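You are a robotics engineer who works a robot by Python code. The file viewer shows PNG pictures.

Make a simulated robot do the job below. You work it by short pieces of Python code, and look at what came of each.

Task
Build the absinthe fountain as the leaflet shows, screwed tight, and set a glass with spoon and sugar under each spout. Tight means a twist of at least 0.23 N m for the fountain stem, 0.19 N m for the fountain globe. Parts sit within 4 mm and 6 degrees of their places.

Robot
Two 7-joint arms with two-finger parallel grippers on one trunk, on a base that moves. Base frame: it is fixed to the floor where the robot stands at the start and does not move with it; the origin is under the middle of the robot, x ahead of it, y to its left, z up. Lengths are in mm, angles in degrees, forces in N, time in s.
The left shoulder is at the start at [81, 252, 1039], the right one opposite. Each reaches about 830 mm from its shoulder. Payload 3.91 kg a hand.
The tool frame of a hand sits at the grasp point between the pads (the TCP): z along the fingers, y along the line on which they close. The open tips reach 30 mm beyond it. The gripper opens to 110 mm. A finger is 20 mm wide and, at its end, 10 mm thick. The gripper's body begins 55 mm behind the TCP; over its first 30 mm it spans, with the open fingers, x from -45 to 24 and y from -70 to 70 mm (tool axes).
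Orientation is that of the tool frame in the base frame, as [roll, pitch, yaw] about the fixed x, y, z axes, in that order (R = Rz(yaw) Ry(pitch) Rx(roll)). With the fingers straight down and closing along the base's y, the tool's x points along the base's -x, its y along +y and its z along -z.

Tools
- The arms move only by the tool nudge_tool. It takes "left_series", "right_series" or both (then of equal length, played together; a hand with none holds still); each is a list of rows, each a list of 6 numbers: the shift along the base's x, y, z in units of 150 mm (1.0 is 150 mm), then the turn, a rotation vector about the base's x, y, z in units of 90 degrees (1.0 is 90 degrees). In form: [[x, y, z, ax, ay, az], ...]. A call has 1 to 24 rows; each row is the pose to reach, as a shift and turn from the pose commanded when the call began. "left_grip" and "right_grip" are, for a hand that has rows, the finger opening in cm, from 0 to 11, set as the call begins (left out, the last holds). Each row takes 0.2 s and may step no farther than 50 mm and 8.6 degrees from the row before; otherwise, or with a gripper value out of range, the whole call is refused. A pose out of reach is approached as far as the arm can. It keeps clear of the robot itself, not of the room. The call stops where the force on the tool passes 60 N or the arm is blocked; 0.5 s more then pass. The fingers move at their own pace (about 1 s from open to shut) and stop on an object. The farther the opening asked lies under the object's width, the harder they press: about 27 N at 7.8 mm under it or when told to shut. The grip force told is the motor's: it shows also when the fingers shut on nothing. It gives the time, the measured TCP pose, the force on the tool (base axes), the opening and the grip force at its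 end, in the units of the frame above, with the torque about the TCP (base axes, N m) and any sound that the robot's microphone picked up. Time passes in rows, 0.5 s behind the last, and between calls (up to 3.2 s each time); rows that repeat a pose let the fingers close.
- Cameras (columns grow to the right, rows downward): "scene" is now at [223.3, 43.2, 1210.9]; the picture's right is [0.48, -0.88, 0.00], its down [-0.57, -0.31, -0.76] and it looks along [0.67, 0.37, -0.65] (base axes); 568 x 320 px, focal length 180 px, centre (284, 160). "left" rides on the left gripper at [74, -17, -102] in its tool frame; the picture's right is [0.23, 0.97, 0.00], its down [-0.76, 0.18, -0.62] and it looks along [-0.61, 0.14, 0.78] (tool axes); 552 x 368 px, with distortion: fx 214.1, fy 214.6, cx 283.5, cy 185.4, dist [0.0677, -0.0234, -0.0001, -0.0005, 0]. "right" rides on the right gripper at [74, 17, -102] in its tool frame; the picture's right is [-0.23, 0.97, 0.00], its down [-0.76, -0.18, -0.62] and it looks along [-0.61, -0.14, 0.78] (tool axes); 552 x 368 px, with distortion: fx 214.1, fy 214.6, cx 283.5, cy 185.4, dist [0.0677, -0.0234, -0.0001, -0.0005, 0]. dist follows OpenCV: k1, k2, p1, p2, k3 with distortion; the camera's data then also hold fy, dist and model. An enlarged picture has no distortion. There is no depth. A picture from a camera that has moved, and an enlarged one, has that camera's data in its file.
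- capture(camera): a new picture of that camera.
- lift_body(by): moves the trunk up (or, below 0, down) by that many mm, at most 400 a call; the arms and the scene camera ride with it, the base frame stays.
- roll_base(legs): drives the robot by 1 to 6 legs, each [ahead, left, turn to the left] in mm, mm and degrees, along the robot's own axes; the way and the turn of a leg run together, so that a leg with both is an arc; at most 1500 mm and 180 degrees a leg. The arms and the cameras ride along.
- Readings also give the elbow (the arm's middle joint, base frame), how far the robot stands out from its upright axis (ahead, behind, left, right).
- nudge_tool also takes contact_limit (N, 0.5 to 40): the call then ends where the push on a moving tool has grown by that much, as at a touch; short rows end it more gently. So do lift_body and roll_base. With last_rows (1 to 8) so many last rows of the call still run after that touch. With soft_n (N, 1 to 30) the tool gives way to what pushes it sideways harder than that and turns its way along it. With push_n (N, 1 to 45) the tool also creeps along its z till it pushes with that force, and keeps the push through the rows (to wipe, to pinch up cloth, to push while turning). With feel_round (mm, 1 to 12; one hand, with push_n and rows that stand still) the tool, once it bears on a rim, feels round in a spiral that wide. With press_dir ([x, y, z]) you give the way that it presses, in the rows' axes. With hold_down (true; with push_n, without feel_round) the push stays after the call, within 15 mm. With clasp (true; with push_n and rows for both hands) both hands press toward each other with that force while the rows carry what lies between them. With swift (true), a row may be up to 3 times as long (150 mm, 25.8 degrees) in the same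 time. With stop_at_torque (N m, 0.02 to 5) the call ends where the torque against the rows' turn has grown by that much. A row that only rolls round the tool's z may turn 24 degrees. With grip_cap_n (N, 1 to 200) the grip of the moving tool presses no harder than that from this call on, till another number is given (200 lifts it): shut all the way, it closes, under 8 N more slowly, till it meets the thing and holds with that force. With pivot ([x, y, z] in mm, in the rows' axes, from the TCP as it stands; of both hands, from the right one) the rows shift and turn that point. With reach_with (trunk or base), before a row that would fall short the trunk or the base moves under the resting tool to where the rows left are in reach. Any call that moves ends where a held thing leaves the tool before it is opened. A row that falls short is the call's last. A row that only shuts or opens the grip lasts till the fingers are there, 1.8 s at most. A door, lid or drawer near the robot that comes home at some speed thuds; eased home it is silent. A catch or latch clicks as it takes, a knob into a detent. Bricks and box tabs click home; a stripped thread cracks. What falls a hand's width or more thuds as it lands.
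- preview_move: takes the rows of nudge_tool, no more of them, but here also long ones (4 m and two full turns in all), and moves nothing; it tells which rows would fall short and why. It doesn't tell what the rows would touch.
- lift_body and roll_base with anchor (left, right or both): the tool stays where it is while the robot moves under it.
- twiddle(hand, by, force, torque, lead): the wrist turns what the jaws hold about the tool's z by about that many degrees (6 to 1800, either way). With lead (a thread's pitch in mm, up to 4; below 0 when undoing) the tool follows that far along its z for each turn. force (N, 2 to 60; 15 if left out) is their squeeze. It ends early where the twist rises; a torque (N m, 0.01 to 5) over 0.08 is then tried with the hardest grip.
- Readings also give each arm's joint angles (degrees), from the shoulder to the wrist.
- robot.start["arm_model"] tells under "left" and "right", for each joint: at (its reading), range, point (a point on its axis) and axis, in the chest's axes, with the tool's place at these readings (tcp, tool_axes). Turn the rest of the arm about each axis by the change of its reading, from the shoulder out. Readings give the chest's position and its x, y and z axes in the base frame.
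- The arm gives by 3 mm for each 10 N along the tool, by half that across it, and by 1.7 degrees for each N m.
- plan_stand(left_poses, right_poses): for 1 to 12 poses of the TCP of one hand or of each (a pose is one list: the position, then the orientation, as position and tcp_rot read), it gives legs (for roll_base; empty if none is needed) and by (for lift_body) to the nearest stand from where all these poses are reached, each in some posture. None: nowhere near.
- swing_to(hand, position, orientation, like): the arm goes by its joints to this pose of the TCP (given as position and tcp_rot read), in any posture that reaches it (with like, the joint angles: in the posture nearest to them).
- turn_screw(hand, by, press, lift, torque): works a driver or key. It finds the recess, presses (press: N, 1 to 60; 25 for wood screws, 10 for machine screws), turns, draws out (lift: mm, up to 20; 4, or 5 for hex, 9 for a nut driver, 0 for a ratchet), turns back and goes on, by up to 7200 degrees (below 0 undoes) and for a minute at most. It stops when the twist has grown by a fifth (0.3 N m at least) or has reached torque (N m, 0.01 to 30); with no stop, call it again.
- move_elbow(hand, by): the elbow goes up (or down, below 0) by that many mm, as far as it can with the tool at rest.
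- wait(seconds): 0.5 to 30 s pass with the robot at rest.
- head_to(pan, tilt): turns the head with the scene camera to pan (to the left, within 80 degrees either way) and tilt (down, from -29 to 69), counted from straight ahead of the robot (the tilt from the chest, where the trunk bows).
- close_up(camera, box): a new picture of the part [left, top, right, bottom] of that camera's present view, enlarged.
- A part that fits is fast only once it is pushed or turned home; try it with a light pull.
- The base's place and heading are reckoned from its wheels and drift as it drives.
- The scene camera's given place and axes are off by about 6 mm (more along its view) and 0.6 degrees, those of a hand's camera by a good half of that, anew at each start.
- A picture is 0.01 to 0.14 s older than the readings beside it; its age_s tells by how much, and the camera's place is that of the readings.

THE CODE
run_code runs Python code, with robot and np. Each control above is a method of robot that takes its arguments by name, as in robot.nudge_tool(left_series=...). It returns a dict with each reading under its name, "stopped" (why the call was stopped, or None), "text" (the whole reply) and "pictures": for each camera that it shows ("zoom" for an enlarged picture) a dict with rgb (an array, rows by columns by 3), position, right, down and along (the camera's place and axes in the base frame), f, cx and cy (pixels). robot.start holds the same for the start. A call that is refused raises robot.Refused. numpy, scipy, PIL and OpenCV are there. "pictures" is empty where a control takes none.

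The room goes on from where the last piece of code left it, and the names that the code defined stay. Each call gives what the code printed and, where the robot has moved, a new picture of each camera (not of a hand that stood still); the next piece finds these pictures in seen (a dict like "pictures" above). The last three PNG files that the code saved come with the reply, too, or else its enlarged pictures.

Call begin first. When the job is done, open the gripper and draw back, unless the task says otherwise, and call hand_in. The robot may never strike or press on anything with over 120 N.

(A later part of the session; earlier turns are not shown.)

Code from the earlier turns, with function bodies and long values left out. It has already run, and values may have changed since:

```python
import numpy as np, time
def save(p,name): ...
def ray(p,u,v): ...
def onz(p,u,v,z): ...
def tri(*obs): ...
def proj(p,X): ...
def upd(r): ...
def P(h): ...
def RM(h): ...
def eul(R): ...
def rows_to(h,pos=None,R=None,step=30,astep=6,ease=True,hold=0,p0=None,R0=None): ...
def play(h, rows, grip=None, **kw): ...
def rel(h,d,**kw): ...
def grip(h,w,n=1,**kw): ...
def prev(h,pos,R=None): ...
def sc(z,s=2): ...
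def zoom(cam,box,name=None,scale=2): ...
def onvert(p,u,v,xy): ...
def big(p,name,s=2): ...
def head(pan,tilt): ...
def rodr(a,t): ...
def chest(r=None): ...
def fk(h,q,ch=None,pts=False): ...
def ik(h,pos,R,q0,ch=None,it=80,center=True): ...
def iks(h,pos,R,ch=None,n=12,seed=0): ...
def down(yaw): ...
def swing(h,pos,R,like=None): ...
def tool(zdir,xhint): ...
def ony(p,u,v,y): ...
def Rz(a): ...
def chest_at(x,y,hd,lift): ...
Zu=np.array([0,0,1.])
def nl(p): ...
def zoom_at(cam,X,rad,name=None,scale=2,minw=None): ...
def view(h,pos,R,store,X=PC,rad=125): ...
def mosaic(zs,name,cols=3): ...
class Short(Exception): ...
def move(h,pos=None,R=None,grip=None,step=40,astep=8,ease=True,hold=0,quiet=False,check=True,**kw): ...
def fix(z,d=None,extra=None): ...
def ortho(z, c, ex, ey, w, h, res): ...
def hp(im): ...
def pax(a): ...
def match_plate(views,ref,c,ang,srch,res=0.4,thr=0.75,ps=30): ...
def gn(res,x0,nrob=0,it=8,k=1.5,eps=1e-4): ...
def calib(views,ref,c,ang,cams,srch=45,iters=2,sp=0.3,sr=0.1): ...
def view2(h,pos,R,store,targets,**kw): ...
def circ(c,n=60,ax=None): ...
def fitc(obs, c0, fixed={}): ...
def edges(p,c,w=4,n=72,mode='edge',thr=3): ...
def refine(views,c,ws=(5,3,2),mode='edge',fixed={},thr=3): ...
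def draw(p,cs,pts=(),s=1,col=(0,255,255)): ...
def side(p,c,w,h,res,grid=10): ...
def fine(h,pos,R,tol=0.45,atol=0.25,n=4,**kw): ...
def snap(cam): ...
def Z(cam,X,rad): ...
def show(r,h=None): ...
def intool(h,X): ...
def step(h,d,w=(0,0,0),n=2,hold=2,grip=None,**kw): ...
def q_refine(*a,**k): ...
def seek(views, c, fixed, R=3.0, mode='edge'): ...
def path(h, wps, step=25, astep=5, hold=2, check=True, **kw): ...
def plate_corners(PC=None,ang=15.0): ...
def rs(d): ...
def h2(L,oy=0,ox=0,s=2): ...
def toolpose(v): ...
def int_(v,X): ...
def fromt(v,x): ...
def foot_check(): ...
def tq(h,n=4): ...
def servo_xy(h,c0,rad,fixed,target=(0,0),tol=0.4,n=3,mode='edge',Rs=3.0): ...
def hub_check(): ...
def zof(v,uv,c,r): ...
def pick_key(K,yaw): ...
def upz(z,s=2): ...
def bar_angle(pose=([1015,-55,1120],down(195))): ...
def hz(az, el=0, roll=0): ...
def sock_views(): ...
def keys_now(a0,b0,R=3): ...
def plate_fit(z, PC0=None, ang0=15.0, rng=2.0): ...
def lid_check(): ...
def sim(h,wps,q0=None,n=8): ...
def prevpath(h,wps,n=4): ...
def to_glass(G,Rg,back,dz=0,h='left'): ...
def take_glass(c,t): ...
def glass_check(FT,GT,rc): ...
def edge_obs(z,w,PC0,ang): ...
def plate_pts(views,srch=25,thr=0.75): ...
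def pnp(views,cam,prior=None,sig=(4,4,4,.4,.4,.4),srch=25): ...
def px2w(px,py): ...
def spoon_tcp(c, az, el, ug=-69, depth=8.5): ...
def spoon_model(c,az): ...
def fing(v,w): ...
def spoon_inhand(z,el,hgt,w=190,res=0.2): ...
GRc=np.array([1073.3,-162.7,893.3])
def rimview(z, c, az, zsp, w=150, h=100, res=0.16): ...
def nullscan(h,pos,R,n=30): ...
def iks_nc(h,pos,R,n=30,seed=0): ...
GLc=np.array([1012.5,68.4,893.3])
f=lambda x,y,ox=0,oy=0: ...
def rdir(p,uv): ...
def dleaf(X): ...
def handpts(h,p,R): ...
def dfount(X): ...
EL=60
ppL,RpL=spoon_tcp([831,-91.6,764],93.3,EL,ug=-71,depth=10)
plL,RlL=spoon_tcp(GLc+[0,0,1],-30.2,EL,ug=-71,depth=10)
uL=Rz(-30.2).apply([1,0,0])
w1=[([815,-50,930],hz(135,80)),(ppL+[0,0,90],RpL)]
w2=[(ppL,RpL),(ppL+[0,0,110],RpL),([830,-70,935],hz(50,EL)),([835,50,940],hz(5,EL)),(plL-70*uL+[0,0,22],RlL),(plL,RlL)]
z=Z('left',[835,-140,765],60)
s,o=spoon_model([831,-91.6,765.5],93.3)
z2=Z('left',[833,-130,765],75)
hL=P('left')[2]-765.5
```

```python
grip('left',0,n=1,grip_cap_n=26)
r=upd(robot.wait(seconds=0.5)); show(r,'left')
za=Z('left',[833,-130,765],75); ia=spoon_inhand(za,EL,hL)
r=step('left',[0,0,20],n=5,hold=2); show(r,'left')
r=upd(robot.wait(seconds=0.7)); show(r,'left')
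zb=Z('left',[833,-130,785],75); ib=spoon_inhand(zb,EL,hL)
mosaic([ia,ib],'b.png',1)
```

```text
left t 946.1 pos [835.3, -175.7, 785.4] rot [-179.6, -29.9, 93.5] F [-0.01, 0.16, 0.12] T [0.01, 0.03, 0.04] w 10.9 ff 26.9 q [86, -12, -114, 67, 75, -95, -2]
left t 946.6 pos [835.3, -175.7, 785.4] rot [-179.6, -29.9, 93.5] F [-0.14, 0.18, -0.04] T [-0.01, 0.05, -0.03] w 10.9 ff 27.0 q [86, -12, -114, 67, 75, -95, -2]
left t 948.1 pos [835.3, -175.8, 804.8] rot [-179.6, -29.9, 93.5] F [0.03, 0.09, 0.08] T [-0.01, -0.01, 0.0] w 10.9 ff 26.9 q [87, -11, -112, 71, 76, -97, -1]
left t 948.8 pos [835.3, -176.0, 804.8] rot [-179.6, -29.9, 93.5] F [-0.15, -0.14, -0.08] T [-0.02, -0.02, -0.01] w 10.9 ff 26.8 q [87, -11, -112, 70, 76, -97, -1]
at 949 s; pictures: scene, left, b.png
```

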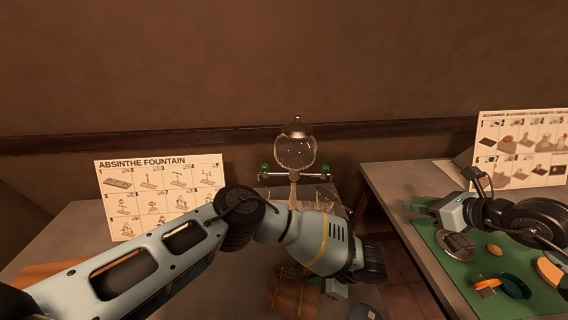

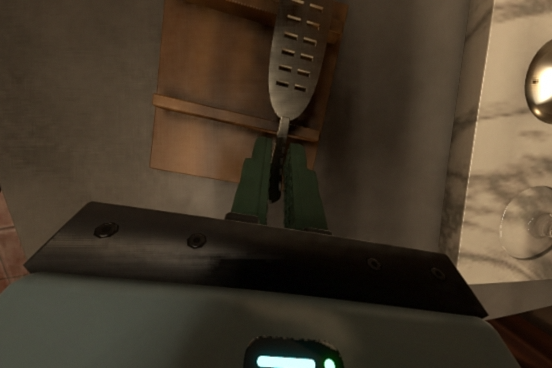

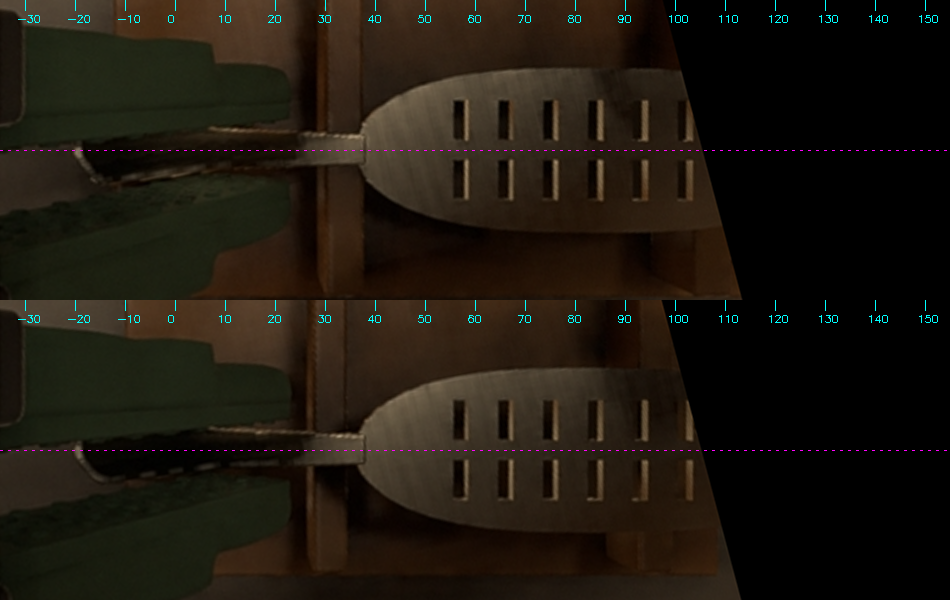

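```python
plL=GLc-84.0*uL+Zu*(2.6+19.9); print(plL)
w2=[(ppL+[0,0,110],RpL),([842,-70,935],hz(52,EL)),([855,55,938],hz(3,EL)),(plL-55*uL+[0,0,22],RlL)]
sim('left',w2+[(plL+[0,0,15],RlL)])
path('left',w2,step=18,astep=4.5)
upd(robot.wait(seconds=0.5))
p_,R_=P('left'),RM('left')
zb=Z('left',p_+45*uL-20*Zu,75); mosaic([spoon_inhand(zb,EL,19.9)],'b.png',1)
```

```text
[939.9  110.65 915.8 ]
[ 835.78 -174.58  894.98] [ 102.  -10. -111.   82.   89.  -99.    3.] err 0.0 margin 13 elbow [ 812.   17. 1170.]
[842. -70. 935.] [ 114.   10. -117.  116.   72.  -92.  -22.] err 0.0 margin 15 elbow [ 817.  130. 1236.]
[855.  55. 938.] [  97.   53. -103.  136.   40.  -79.  -89.] err 0.0 margin 8 elbow [ 690.  344. 1166.]
[892.37 138.32 937.8 ] [  91.   72.  -92.  123.   63.  -50. -155.] err 0.0 margin 9 elbow [ 596.  396. 1174.]
[939.9  110.65 930.8 ] [  95.   62.  -96.  115.   64.  -49. -153.] err 0.0 margin 18 elbow [ 648.  372. 1171.]
left t 956.9 pos [892.3, 138.2, 938.2] rot [180.0, -30.1, -30.0] F [0.11, -0.06, -0.38] T [0.0, 0.01, 0.02] w 10.9 ff 27.1 q [118, 69, -124, 123, 63, -41, -148]
at 957 s; pictures: scene, left, b.png
```

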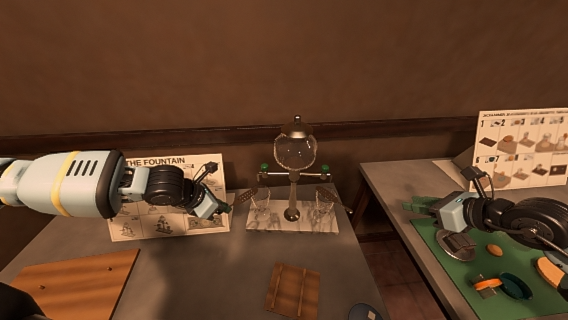

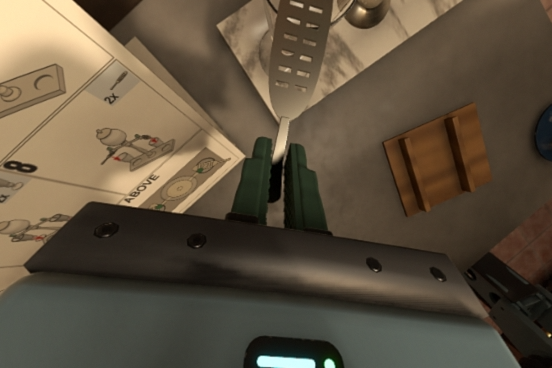

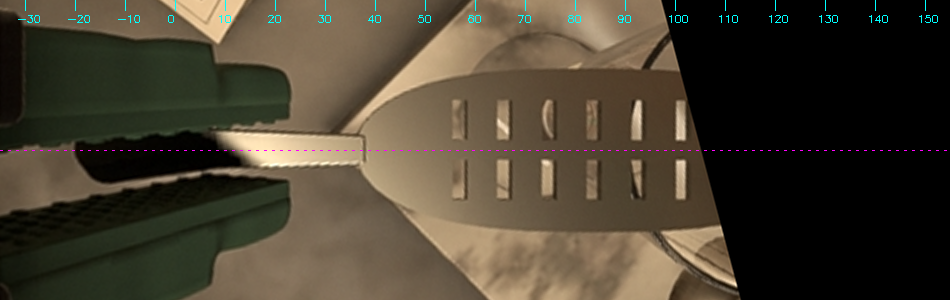

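```python
move('left',plL+[0,0,15],RlL,step=14,hold=2)
move('left',plL+[0,0,6],RlL,step=5,hold=3)
upd(robot.wait(seconds=0.5))
z=Z('left',GLc-15*uL,75); zs=Z('scene',GLc,80)
zsp=P('left')[2]-19.9
mosaic(rimview(z,GLc,-30.2,zsp)+rimview(zs,GLc,-30.2,zsp),'a.png',2); print(zsp)
```

```text
left t 959.1 pos [940.0, 111.6, 928.4] rot [179.8, -29.9, -30.6] F [-0.09, -0.16, -0.61] T [0.02, 0.02, -0.01] w 10.9 ff 27.2 q [115, 59, -122, 114, 66, -39, -147]
left t 960.4 pos [939.7, 111.0, 923.5] rot [179.9, -29.9, -30.0] F [0.09, 0.03, -0.55] T [0.0, 0.04, -0.02] w 10.9 ff 26.9 q [114, 58, -122, 114, 64, -39, -145]
903.6
at 961 s; pictures: scene, left, a.png
```

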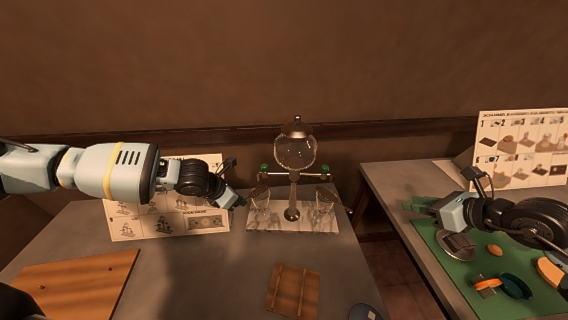

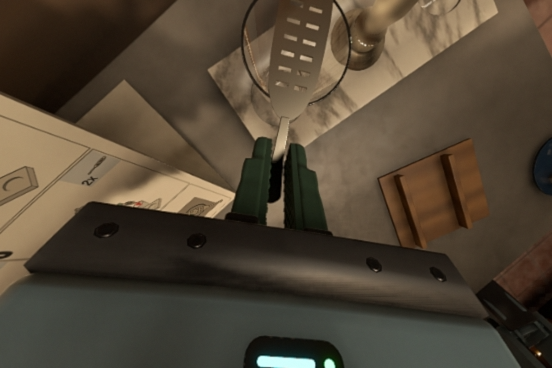

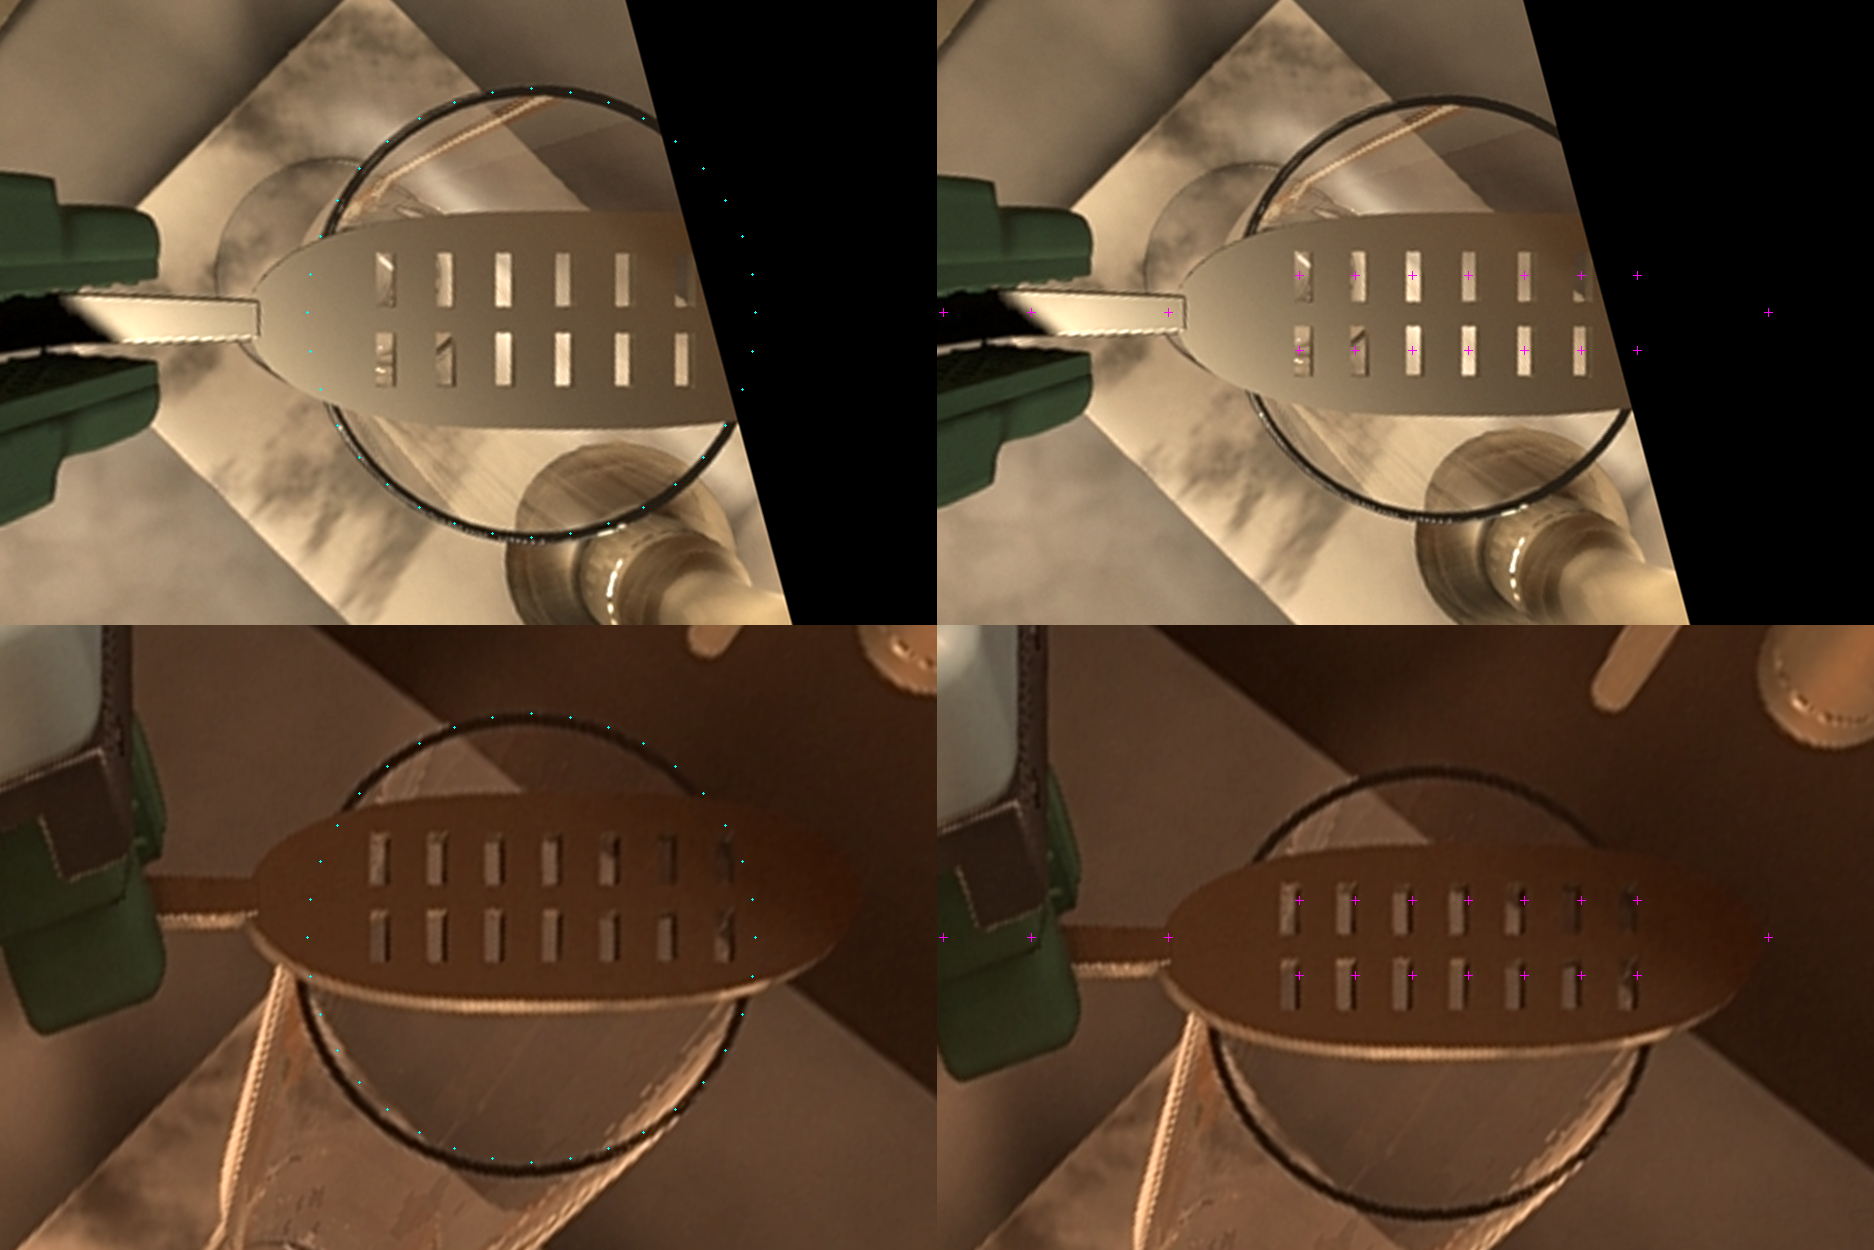

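```python
step('left',0.4*uL+[0,0,-3],n=2,hold=2)
r=step('left',[0,0,-7],n=18,hold=2,contact_limit=1.0); show(r,'left')
r=upd(robot.wait(seconds=0.7)); show(r,'left')
z=Z('left',GLc-15*uL,75); zs=Z('scene',GLc,80)
print(P('left')[2]-19.9)
mosaic(rimview(z,GLc,-30.2,896)+rimview(zs,GLc,-30.2,896),'a.png',2)
```

```text
left t 965.2 pos [939.9, 111.8, 915.5] rot [180.0, -30.1, -30.1] F [0.5, 0.8, 0.5] T [-0.01, -0.02, 0.02] w 10.9 ff 27.4 q [113, 58, -122, 114, 63, -38, -145]
  STOP: stopped in row 14 (left hand): the force on the tool changed by as much as was asked; the commanded pose now lies on the row's line, as far along as the tool got {'stopped in row 14 (left hand)': "the force on the tool changed by as much as was asked; the commanded pose now lies on the row's line, as far along as the tool got"}
left t 965.9 pos [939.9, 111.8, 915.6] rot [179.9, -29.9, -30.0] F [-0.14, 0.14, 0.24] T [-0.04, -0.04, -0.02] w 10.9 ff 26.4 q [113, 58, -122, 114, 63, -38, -145]
895.7
at 966 s; pictures: scene, left, a.png
```

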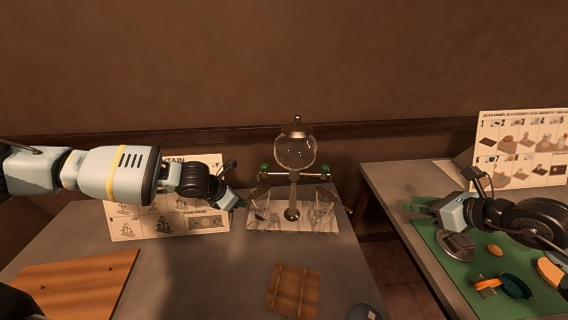

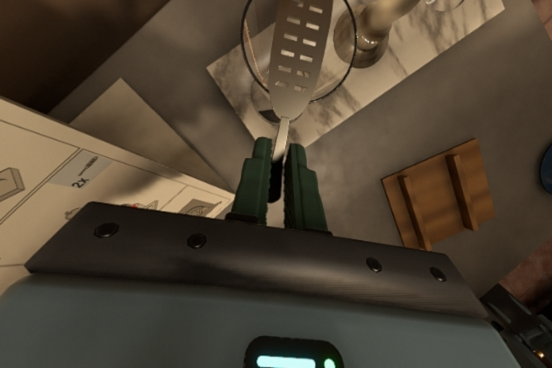

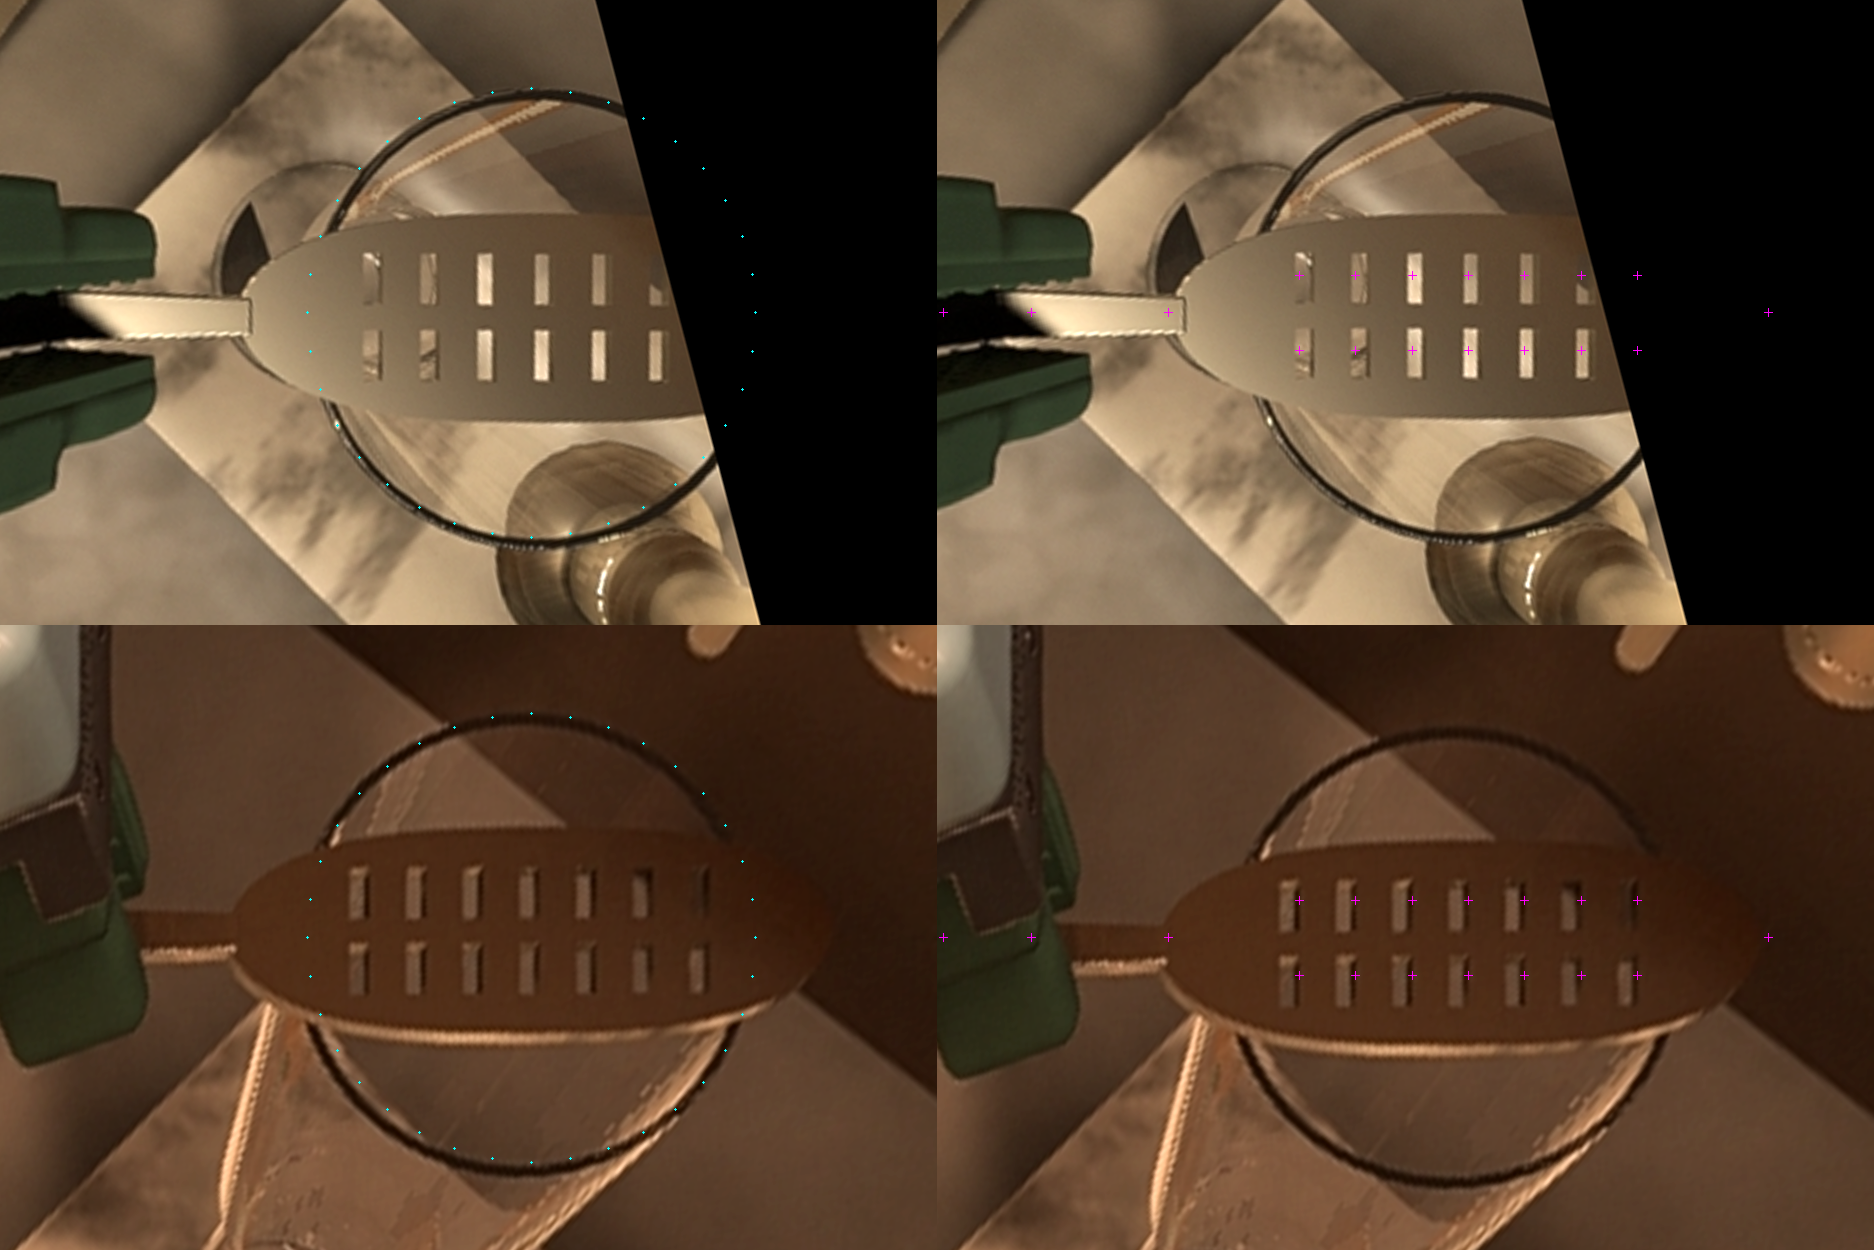

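```python
grip('left',15,n=4)
grip('left',34,n=3)
r=upd(robot.wait(seconds=1.0)); show(r,'left')
z=Z('left',GLc-15*uL,75); zs=Z('scene',GLc,80)
mosaic([rimview(z,GLc,-30.2,896)[0],rimview(zs,GLc,-30.2,896)[1]],'a.png',2)
```

```text
left t 967.0 pos [939.9, 111.9, 915.6] rot [179.9, -29.9, -30.0] F [0.03, 0.17, 0.09] T [0.0, 0.01, 0.0] w 14.6 ff 0.1 q [113, 58, -122, 114, 63, -38, -145]
left t 968.0 pos [939.9, 111.9, 915.6] rot [179.9, -29.9, -30.0] F [0.42, 0.14, -0.11] T [-0.01, -0.01, -0.04] w 33.4 ff 0.1 q [113, 58, -122, 114, 63, -38, -145]
left t 969.0 pos [939.9, 111.9, 915.6] rot [179.9, -29.9, -30.0] F [-0.1, 0.23, 0.0] T [0.02, 0.01, 0.02] w 33.4 ff 0.1 q [113, 58, -122, 114, 63, -38, -145]
at 969 s; pictures: scene, left, a.png
```

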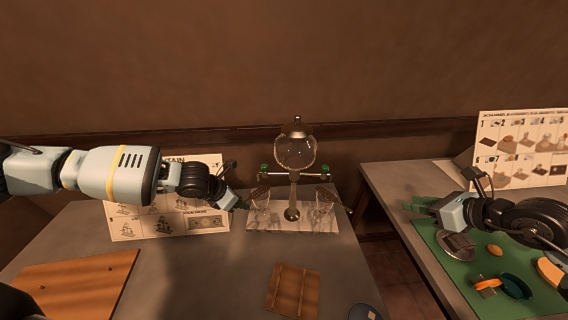

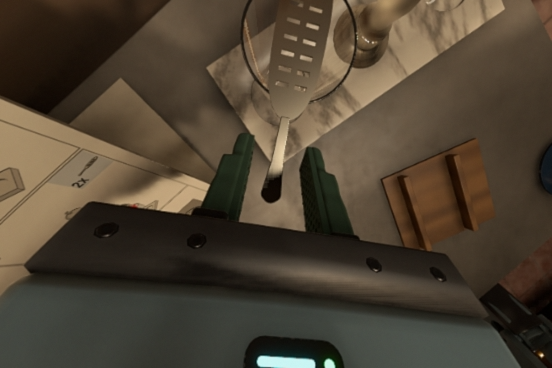

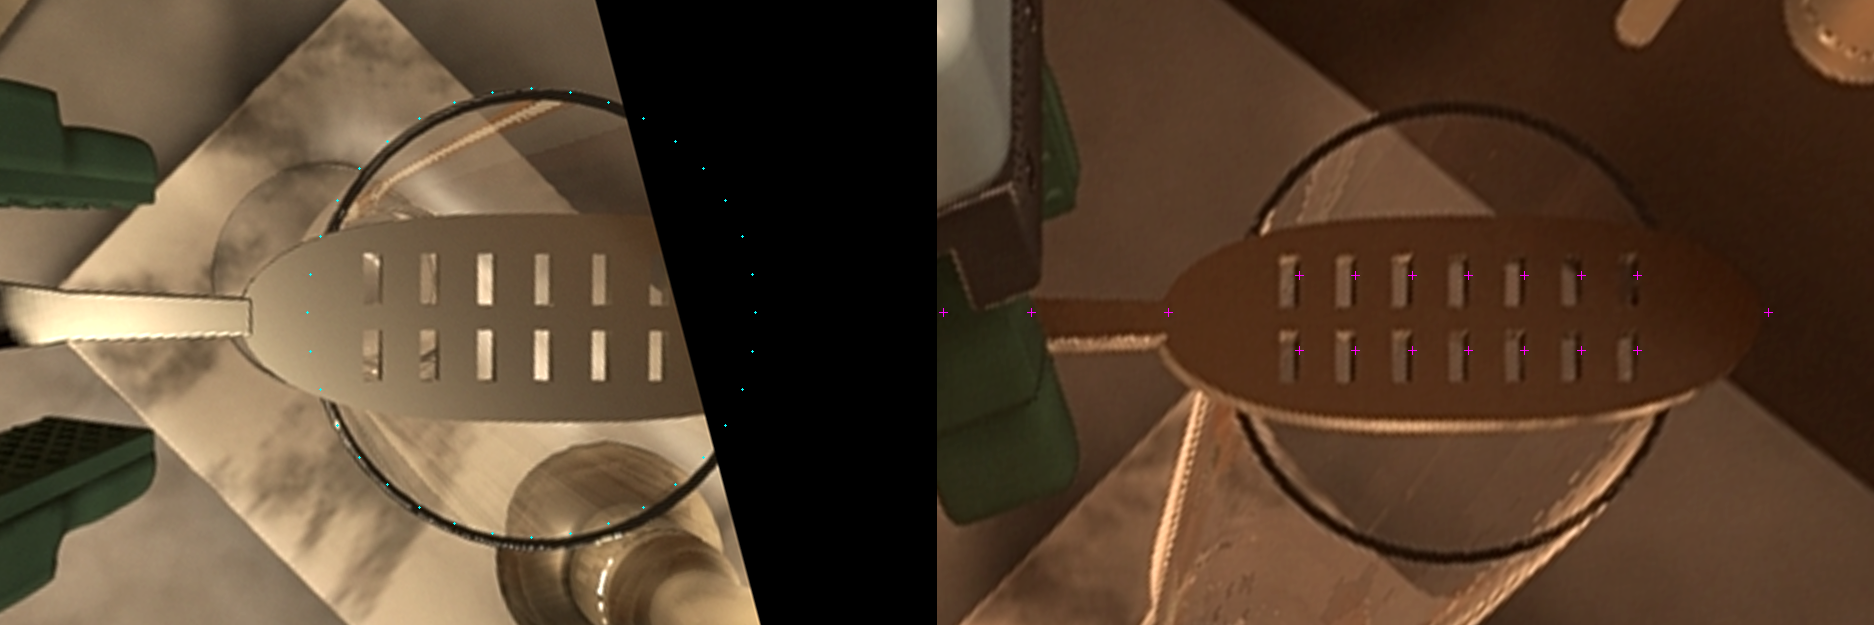

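```python
move('left',P('left')+[0,0,28]-10*uL,RlL,step=8,hold=1)
wl=[(plL-60*uL+[0,0,50],hz(-25,50)),([850,150,960],hz(-15,30))]
sim('left',wl)
for p,R in wl:
    g,cm=handpts('left',np.array(p,float),R); print(dleaf(np.r_[g,cm]).min().round(),dfount(np.r_[g,cm]).min().round())
print(prevpath('left',wl))
wr=[([900,-380,960],hz(55,50)),([770,-370,880],hz(60,55))]
sim('right',wr); print(prevpath('right',wr))
head(-12,62)
zs=Z('scene',[790,-320,755],70); mosaic([draw(zs,[],[[790,-320,762]],s=2)],'a.png',1)
```

```text
left t 970.7 pos [933.5, 116.7, 944.4] rot [179.9, -29.9, -30.0] F [-0.8, 0.5, -0.3] T [0.02, -0.01, -0.02] w 33.4 ff 0.0 q [117, 61, -121, 117, 67, -41, -147]
[888.04 140.83 965.8 ] [  90.   78.  -92.  130.   51.  -43. -142.] err 0.0 margin 14 elbow [ 565.  405. 1183.]
[850. 150. 960.] [ 60.  85. -79. 139.  -8. -38. -95.] err 0.0 margin 5 elbow [ 511.  413. 1176.]
130.0 140.0
167.0 207.0
every row is in reach
[ 900. -380.  960.] [  58.   70.  -55.  127. -111.   49.    1.] err 0.0 margin 17 elbow [ 635. -719. 1120.]
[ 770. -370.  880.] [  32.   74.  -54.  141. -136.   46.   10.] err 0.0 margin 3 elbow [ 579. -732. 1107.]
every row is in reach
at 972 s; pictures: scene, left, a.png
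```

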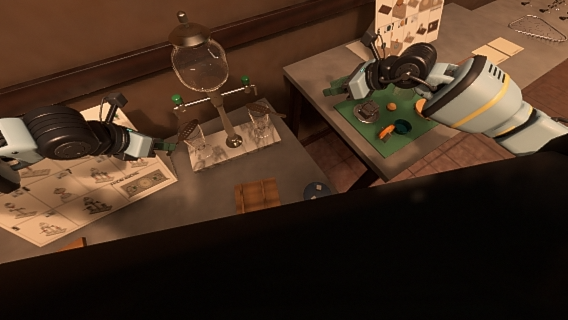

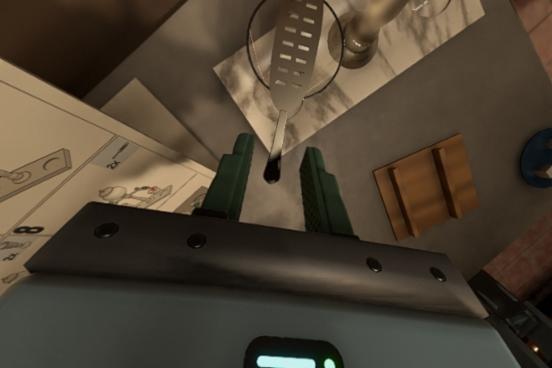

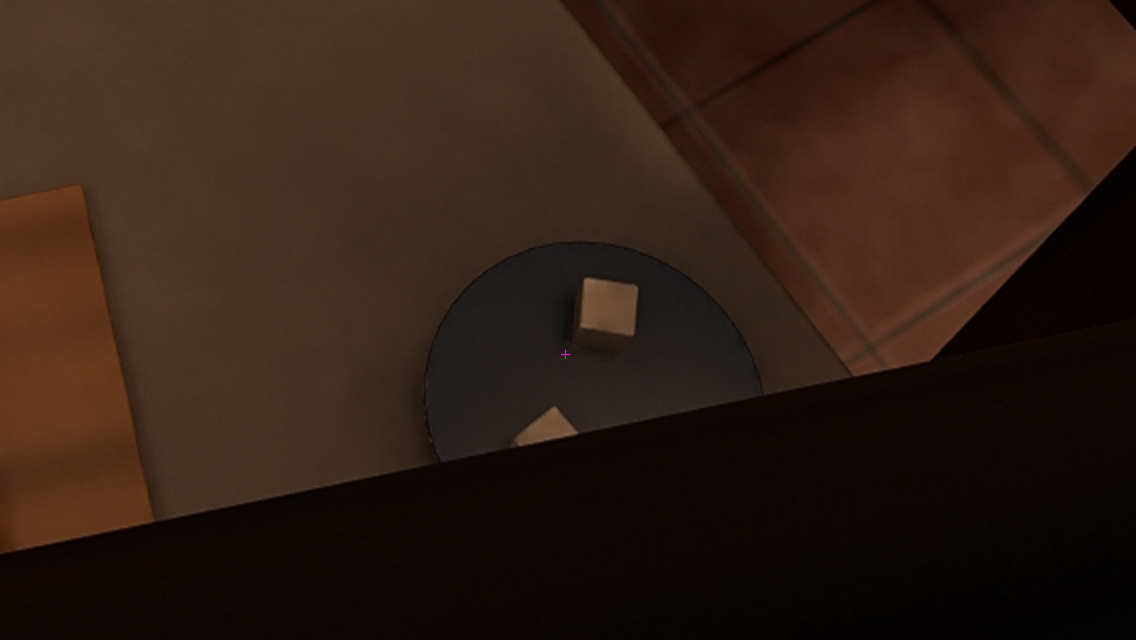

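```python
head(5,44)
wl=[(plL-45*uL+[0,0,50],hz(-30,52)),([860,20,965],hz(-40,42)),([800,-130,930],hz(-55,35)),([745,-235,860],hz(-62,35))]
sim('left',wl)
for p,R in wl:
    g,cm=handpts('left',np.array(p,float),R); print(dleaf(np.r_[g,cm]).min().round(),dfount(np.r_[g,cm]).min().round())
print(prevpath('left',wl))
def cube_tcp(c,az,el=35,clear=3.0,fwd=17):
    # c: centre of the cube's underside
    e=np.radians(el); return np.array(c,float)-fwd*Rz(az).apply([1,0,0])+Zu*(clear+30*np.sin(e)+10*np.cos(e)), hz(az,el)
for h,c,az in [('left',[765,-310,747],-65),('left',[800,-334,747],-105),('left',[800,-334,747],-15),('right',[800,-334,747],-15),('right',[765,-310,747],25),
               ('left',GLc+[0,0,2.6],14.8),('left',GRc+[0,0,2.6],14.8),('left',GLc+[0,0,2.6],-75.2),('right',GLc+[0,0,2.6],14.8),('right',GRc+[0,0,2.6],14.8),('right',GRc+[0,0,2.6],104.8)]:
    p,R=cube_tcp(c,az); s=iks(h,p,R,n=8); g,cm=handpts(h,p,R)
    print(h,np.round(c),az,[(o[0].round().astype(int).tolist(),round(o[1]),o[2].round().tolist()) for o in s[:2]],dleaf(np.r_[g,cm]).min().round(),dfount(g).min().round(),dfount(cm).min().round())
```

```text
[901.01 133.29 965.8 ] [  94.   75.  -95.  126.   59.  -43. -151.] err 0.0 margin 18 elbow [ 583.  401. 1185.]
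[860.  20. 965.] [  88.   66.  -96.  137.   33.  -41. -132.] err 0.0 margin 7 elbow [ 621.  383. 1158.]
[ 800. -130.  930.] [  80.   44. -101.  136.    9.  -46. -121.] err 0.0 margin 6 elbow [ 703.  302. 1086.]
[ 745. -235.  860.] [  70.   24. -107.  124.   -3.  -49. -119.] err 0.0 margin 9 elbow [ 726.  203. 1014.]
117.0 123.0
176.0 113.0
272.0 158.0
337.0 246.0
every row is in reach
left [ 765 -310  747] -65 [([64, 13, -108, 101, -8, -37, -117], 36, [716.0, 140.0, 977.0]), ([11, 0, -47, 101, -160, 46, -31], 4, [468.0, 59.0, 881.0])] 349.0 287.0 298.0
left [ 800 -334  747] -105 [([57, 6, -80, 74, -90, 44, -65], 29, [704.0, 97.0, 960.0]), ([54, 5, -76, 74, 86, -47, 115], 28, [693.0, 93.0, 951.0])] 276.0 145.0 234.0
left [ 800 -334  747] -15 [([32, -8, -83, 84, -38, -72, -107], 15, [575.0, 13.0, 899.0])] 446.0 336.0 312.0
right [ 800 -334  747] -15 [([0, 22, -45, 120, -50, -72, -105], 24, [444.0, -532.0, 907.0])] 446.0 336.0 334.0
right [ 765 -310  747] 25 [([14, 51, -68, 126, -41, -50, -102], 18, [528.0, -664.0, 984.0]), ([-26, -10, 0, 126, -149, 37, -50], 13, [309.0, -372.0, 956.0])] 491.0 407.0 365.0
left [1012.   68.  896.] 14.8 [([72, 42, -80, 113, 6, -81, -93], 31, [697.0, 293.0, 1063.0])] 111.0 37.0 29.0
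left [1073. -163.  896.] 14.8 [([80, 1, -85, 77, 7, -86, -90], 24, [784.0, 75.0, 1060.0]), ([103, -3, -117, 77, -146, 76, 114], 18, [818.0, 54.0, 1173.0])] 312.0 38.0 25.0
left [1012.   68.  896.] -75.2 [([64, 45, -50, 78, -70, 62, -70], 53, [670.0, 311.0, 1054.0]), ([60, 42, -41, 78, 104, -67, 112], 48, [667.0, 300.0, 1035.0])] 4.0 42.0 45.0
right [1012.   68.  896.] 14.8 [([79, -18, -88, 60, 7, -69, -100], 5, [778.0, -275.0, 1069.0]), ([97, -21, -114, 60, -150, 63, 99], 2, [799.0, -258.0, 1148.0])] 111.0 37.0 26.0
right [1073. -163.  896.] 14.8 [([81, 21, -87, 94, 12, -64, -103], 44, [809.0, -497.0, 1073.0]), ([96, 19, -107, 94, -163, 60, 94], 1, [835.0, -487.0, 1141.0])] 312.0 38.0 30.0
right [1073. -163.  896.] 104.8 [([82, 5, -47, 28, 99, -83, 88], 26, [824.0, -410.0, 1087.0]), ([86, 7, -68, 28, -60, 78, -94], 26, [830.0, -419.0, 1101.0])] 403.0 41.0 45.0
at 973 s; pictures: scene
```

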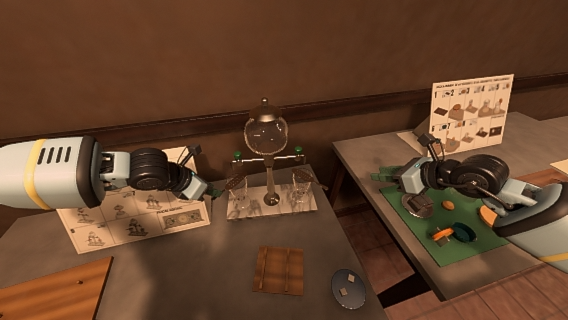

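```python
path('left',wl,step=25,astep=5)
VC=[]
v=view2('left',P('left'),RM('left'),VC,{'c':([782,-322,756],55)})
v2=view2('left',[775,-225,850],hz(-80,35),VC,{'c':([782,-322,756],55)})
zs=Z('scene',[782,-322,756],55)
mosaic([draw(x,[],[[782,-322,762]],s=1.7) for x in (v['c'],v2['c'],zs)],'a.png',2)
```

```text
left t 978.1 pos [742.9, -235.3, 860.1] rot [-179.6, -55.2, -62.4] F [-0.47, 0.35, 0.1] T [0.04, 0.0, 0.0] w 33.4 ff 0.0 q [73, 22, -111, 124, -5, -50, -113]
[ 743.  -235.3  860.3] [-179.6  -55.2  -62.4] [73, 22, -111, 124, -5, -50, -113]
[ 774.6 -226.3  849.6] [-179.6  -55.3  -80. ] [87, 23, -118, 115, 5, -22, -120]
at 981 s; pictures: scene, left, a.png
```

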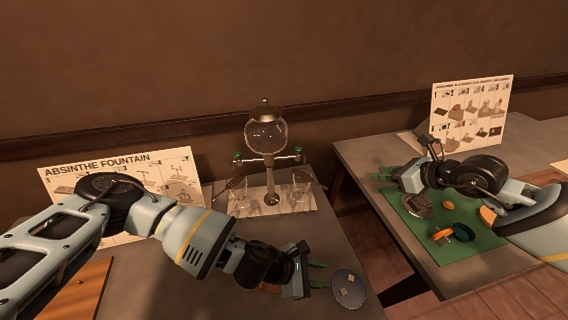

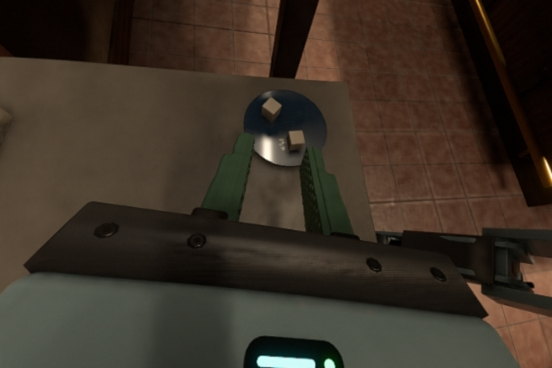

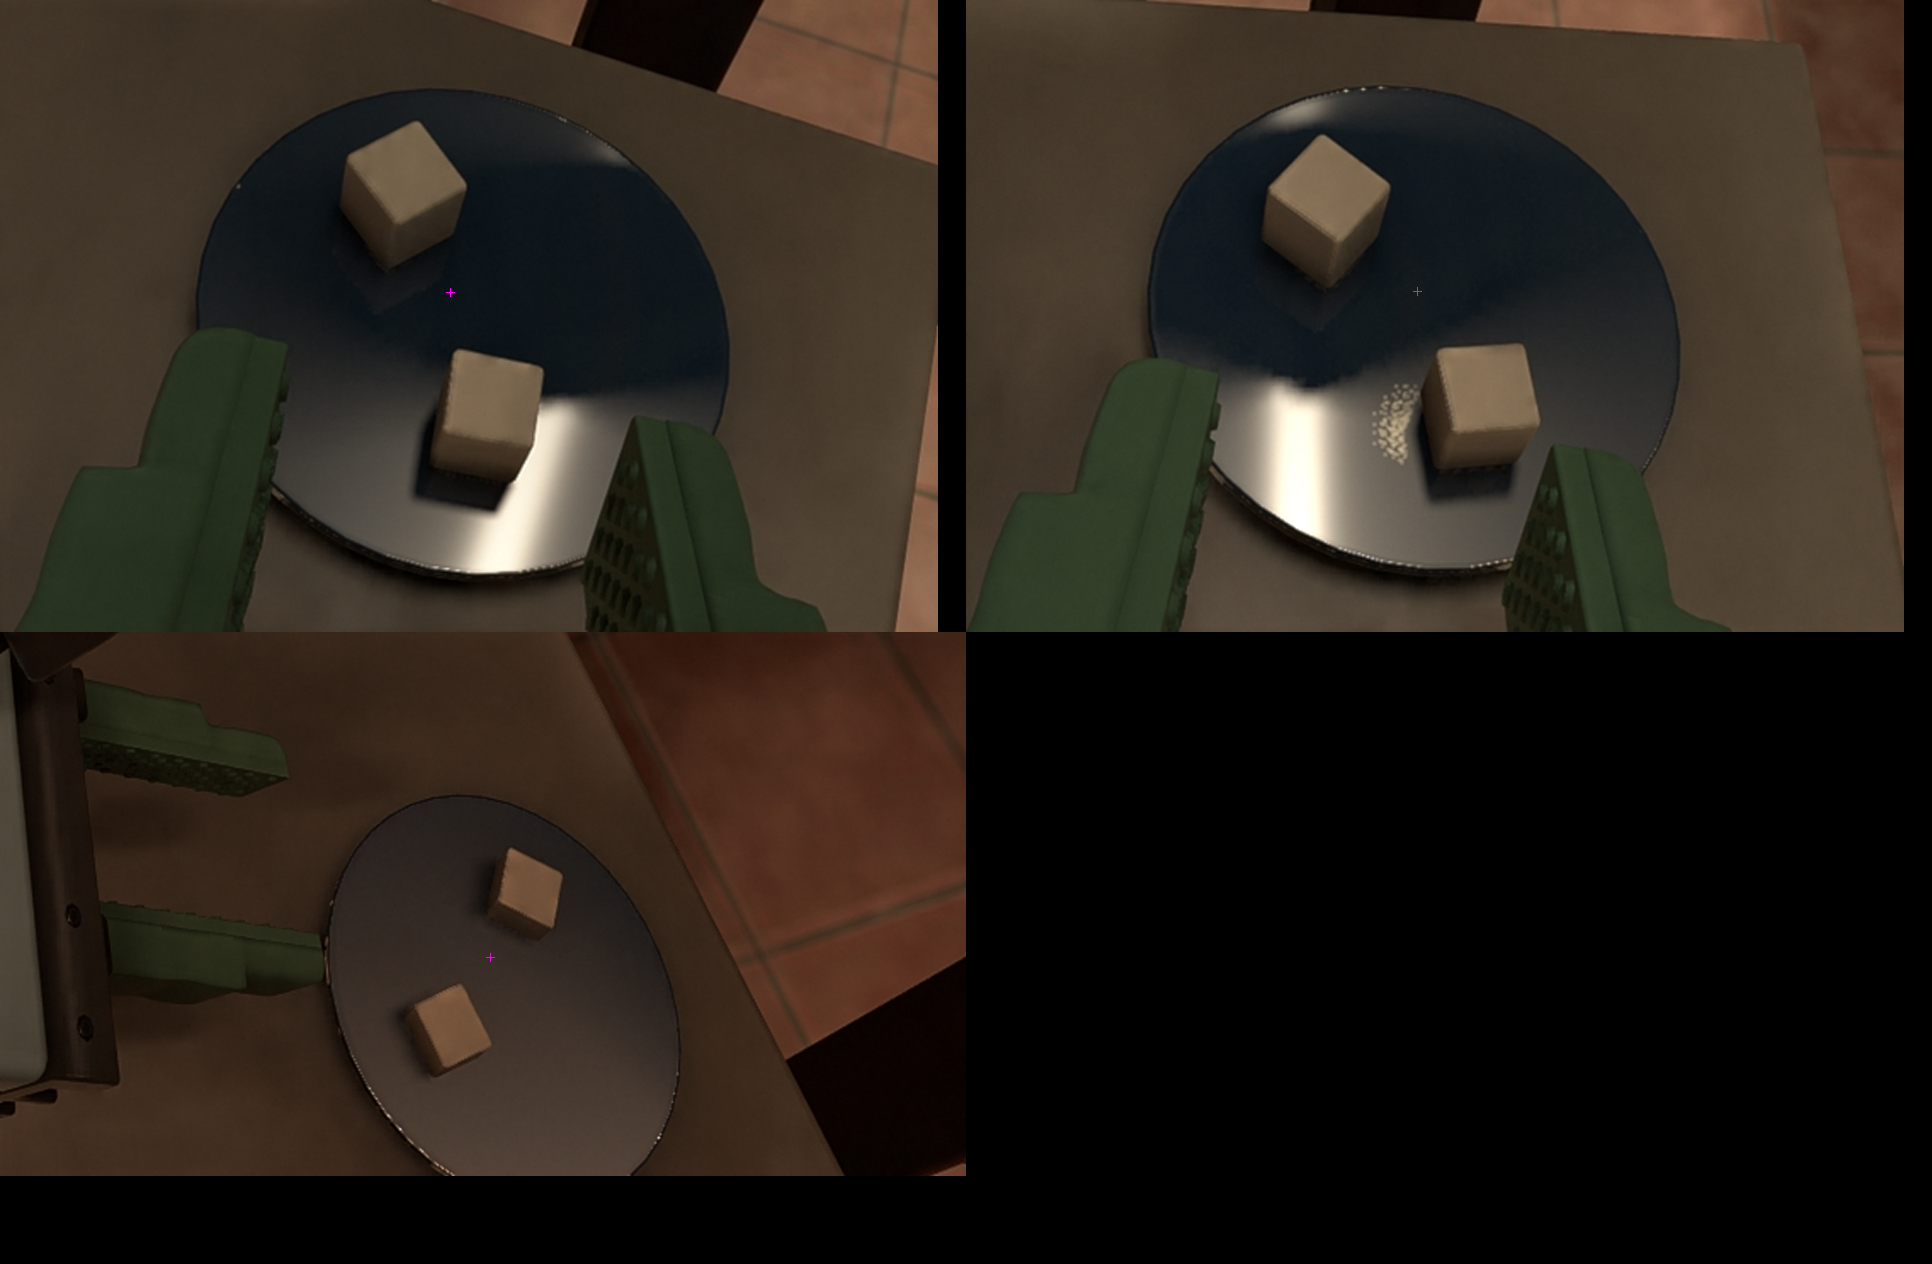

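```python
from scipy.optimize import least_squares
def cube_pts(c,yaw,s=15,h=15):
    return np.array([np.array(c,float)+Rz(yaw).apply([a*s/2,b*s/2,0])+Zu*zz for zz in(h,0) for a,b in((1,1),(1,-1),(-1,-1),(-1,1))])
f=lambda x,y,ox=0,oy=0:((x-ox+0.5)/1.7-0.5,(y-oy+0.5)/1.7-0.5)
O={'A':[(v['c'],[f(*p) for p in[(346,153),(418,119),(468,187),(396,224)]],[f(*p) for p in[(340,202),(389,271),(456,234)]]),
        (v2['c'],[f(*p,966) for p in[(1323,133),(1392,187),(1337,240),(1267,184)]],[f(*p,966) for p in[(1261,236),(1329,290),(1380,238)]]),
        (zs,[f(*p,0,632) for p in[(510,847),(564,876),(555,928),(499,899)]],[])],
   'B':[(v['c'],[f(*p) for p in[(454,348),(546,366),(534,448),(440,430)]],[f(*p) for p in[(430,467),(517,484)]]),
        (v2['c'],[f(*p,966) for p in[(1437,347),(1525,342),(1541,425),(1449,432)]],[f(*p,966) for p in[(1422,392),(1434,470),(1522,463)]]),
        (zs,[f(*p,0,632) for p in[(461,984),(492,1043),(444,1068),(415,1010)]],[])]}
ini={}
for k in O:
    T=np.array([onz(O[k][0][0],*uv,762) for uv in O[k][0][1]]); d=T[1]-T[0]+T[2]-T[3]; ini[k]=np.r_[T.mean(0)[:2],np.degrees(np.arctan2(d[1],d[0]))]; print(k,ini[k],np.linalg.norm(d)/2)
def res(x):
    out=[]
    for i,k in enumerate('AB'):
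        C=cube_pts([x[3*i],x[3*i+1],x[6]],x[3*i+2],x[7],x[8])
        for j,(p,top,bot) in enumerate(O[k]):
            sh=np.r_[x[9+2*j:11+2*j],0]; uv=proj(p,C+sh)
            for q in top: d=uv[:4]-q; out+=list(d[np.argmin(np.linalg.norm(d,axis=1))])
            for q in bot: d=uv[4:]-q; out+=list(d[np.argmin(np.linalg.norm(d,axis=1))])
    return np.r_[out,x[9:13]/0.9,x[13:15]/2.5]
r=least_squares(res,np.r_[ini['A'],ini['B'],747,15,15,np.zeros(6)]); print(r.x,np.sqrt(np.mean(r.fun**2))); CU=r.x
```

```text
A [ 801.96 -336.55 -109.6 ] 15.497098914972604
B [ 764.55 -310.6  -151.32] 16.235474057189812
[ 802.04 -336.15 -109.86  764.62 -310.02 -152.3   746.97   15.71   14.96   -0.16   -0.6     0.23    0.58   -0.54    0.12] 0.8663026670476581
at 981 s; pictures: none, as the robot has not moved
```

```python
cB=np.array([764.6,-310.0,747]); azB=-62.3
pB,RB=cube_tcp(cB,azB,clear=3.5); print(pB)
sim('left',[(pB+[0,0,22],RB),(pB,RB)])
path('left',[(pB+[0,0,22],RB)],step=18,astep=4,hold=3)
grip('left',30,n=3,grip_cap_n=6); upd(robot.wait(seconds=0.5))
def cube_edges(c,yaw,s=15.5,h=15):
    C=cube_pts(c,yaw,s,h); E=[(0,1),(1,2),(2,3),(3,0),(0,4),(1,5),(2,6),(3,7),(4,5),(5,6),(6,7),(7,4)]
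    return [np.array([C[a]+(C[b]-C[a])*t for t in np.linspace(0,1,5)]) for a,b in E]
z=Z('left',cB+[0,0,15],40); zs=Z('scene',cB+[0,0,15],50)
mosaic([draw(z,cube_edges(cB,azB)+fing(z,30),s=1.7),draw(zs,cube_edges(cB,azB)+fing(z,30),s=1.7)],'a.png',2)
print(int_(z,cB+[0,0,7.5]))
```

```text
[ 756.7  -294.95  775.9 ]
[ 756.7  -294.95  797.9 ] [  64.   12. -107.  105.   -7.  -43. -116.] err 0.0 margin 30 elbow [721. 140. 981.]
[ 756.7  -294.95  775.9 ] [  61.   12. -106.  101.   -9.  -40. -117.] err 0.0 margin 35 elbow [708. 139. 969.]
left t 983.5 pos [757.3, -294.1, 798.0] rot [179.4, -54.5, -61.9] F [0.01, -0.12, -0.05] T [0.0, 0.02, 0.02] w 33.4 ff 0.0 q [67, 12, -110, 105, -6, -43, -113]
left t 984.3 pos [757.4, -294.0, 798.0] rot [179.4, -54.5, -61.9] F [-0.24, 0.34, -0.07] T [0.01, 0.0, -0.02] w 30.7 ff 0.0 q [67, 12, -110, 105, -6, -43, -113]
[-24.54  -0.19  38.65]
at 985 s; pictures: scene, left, a.png
```

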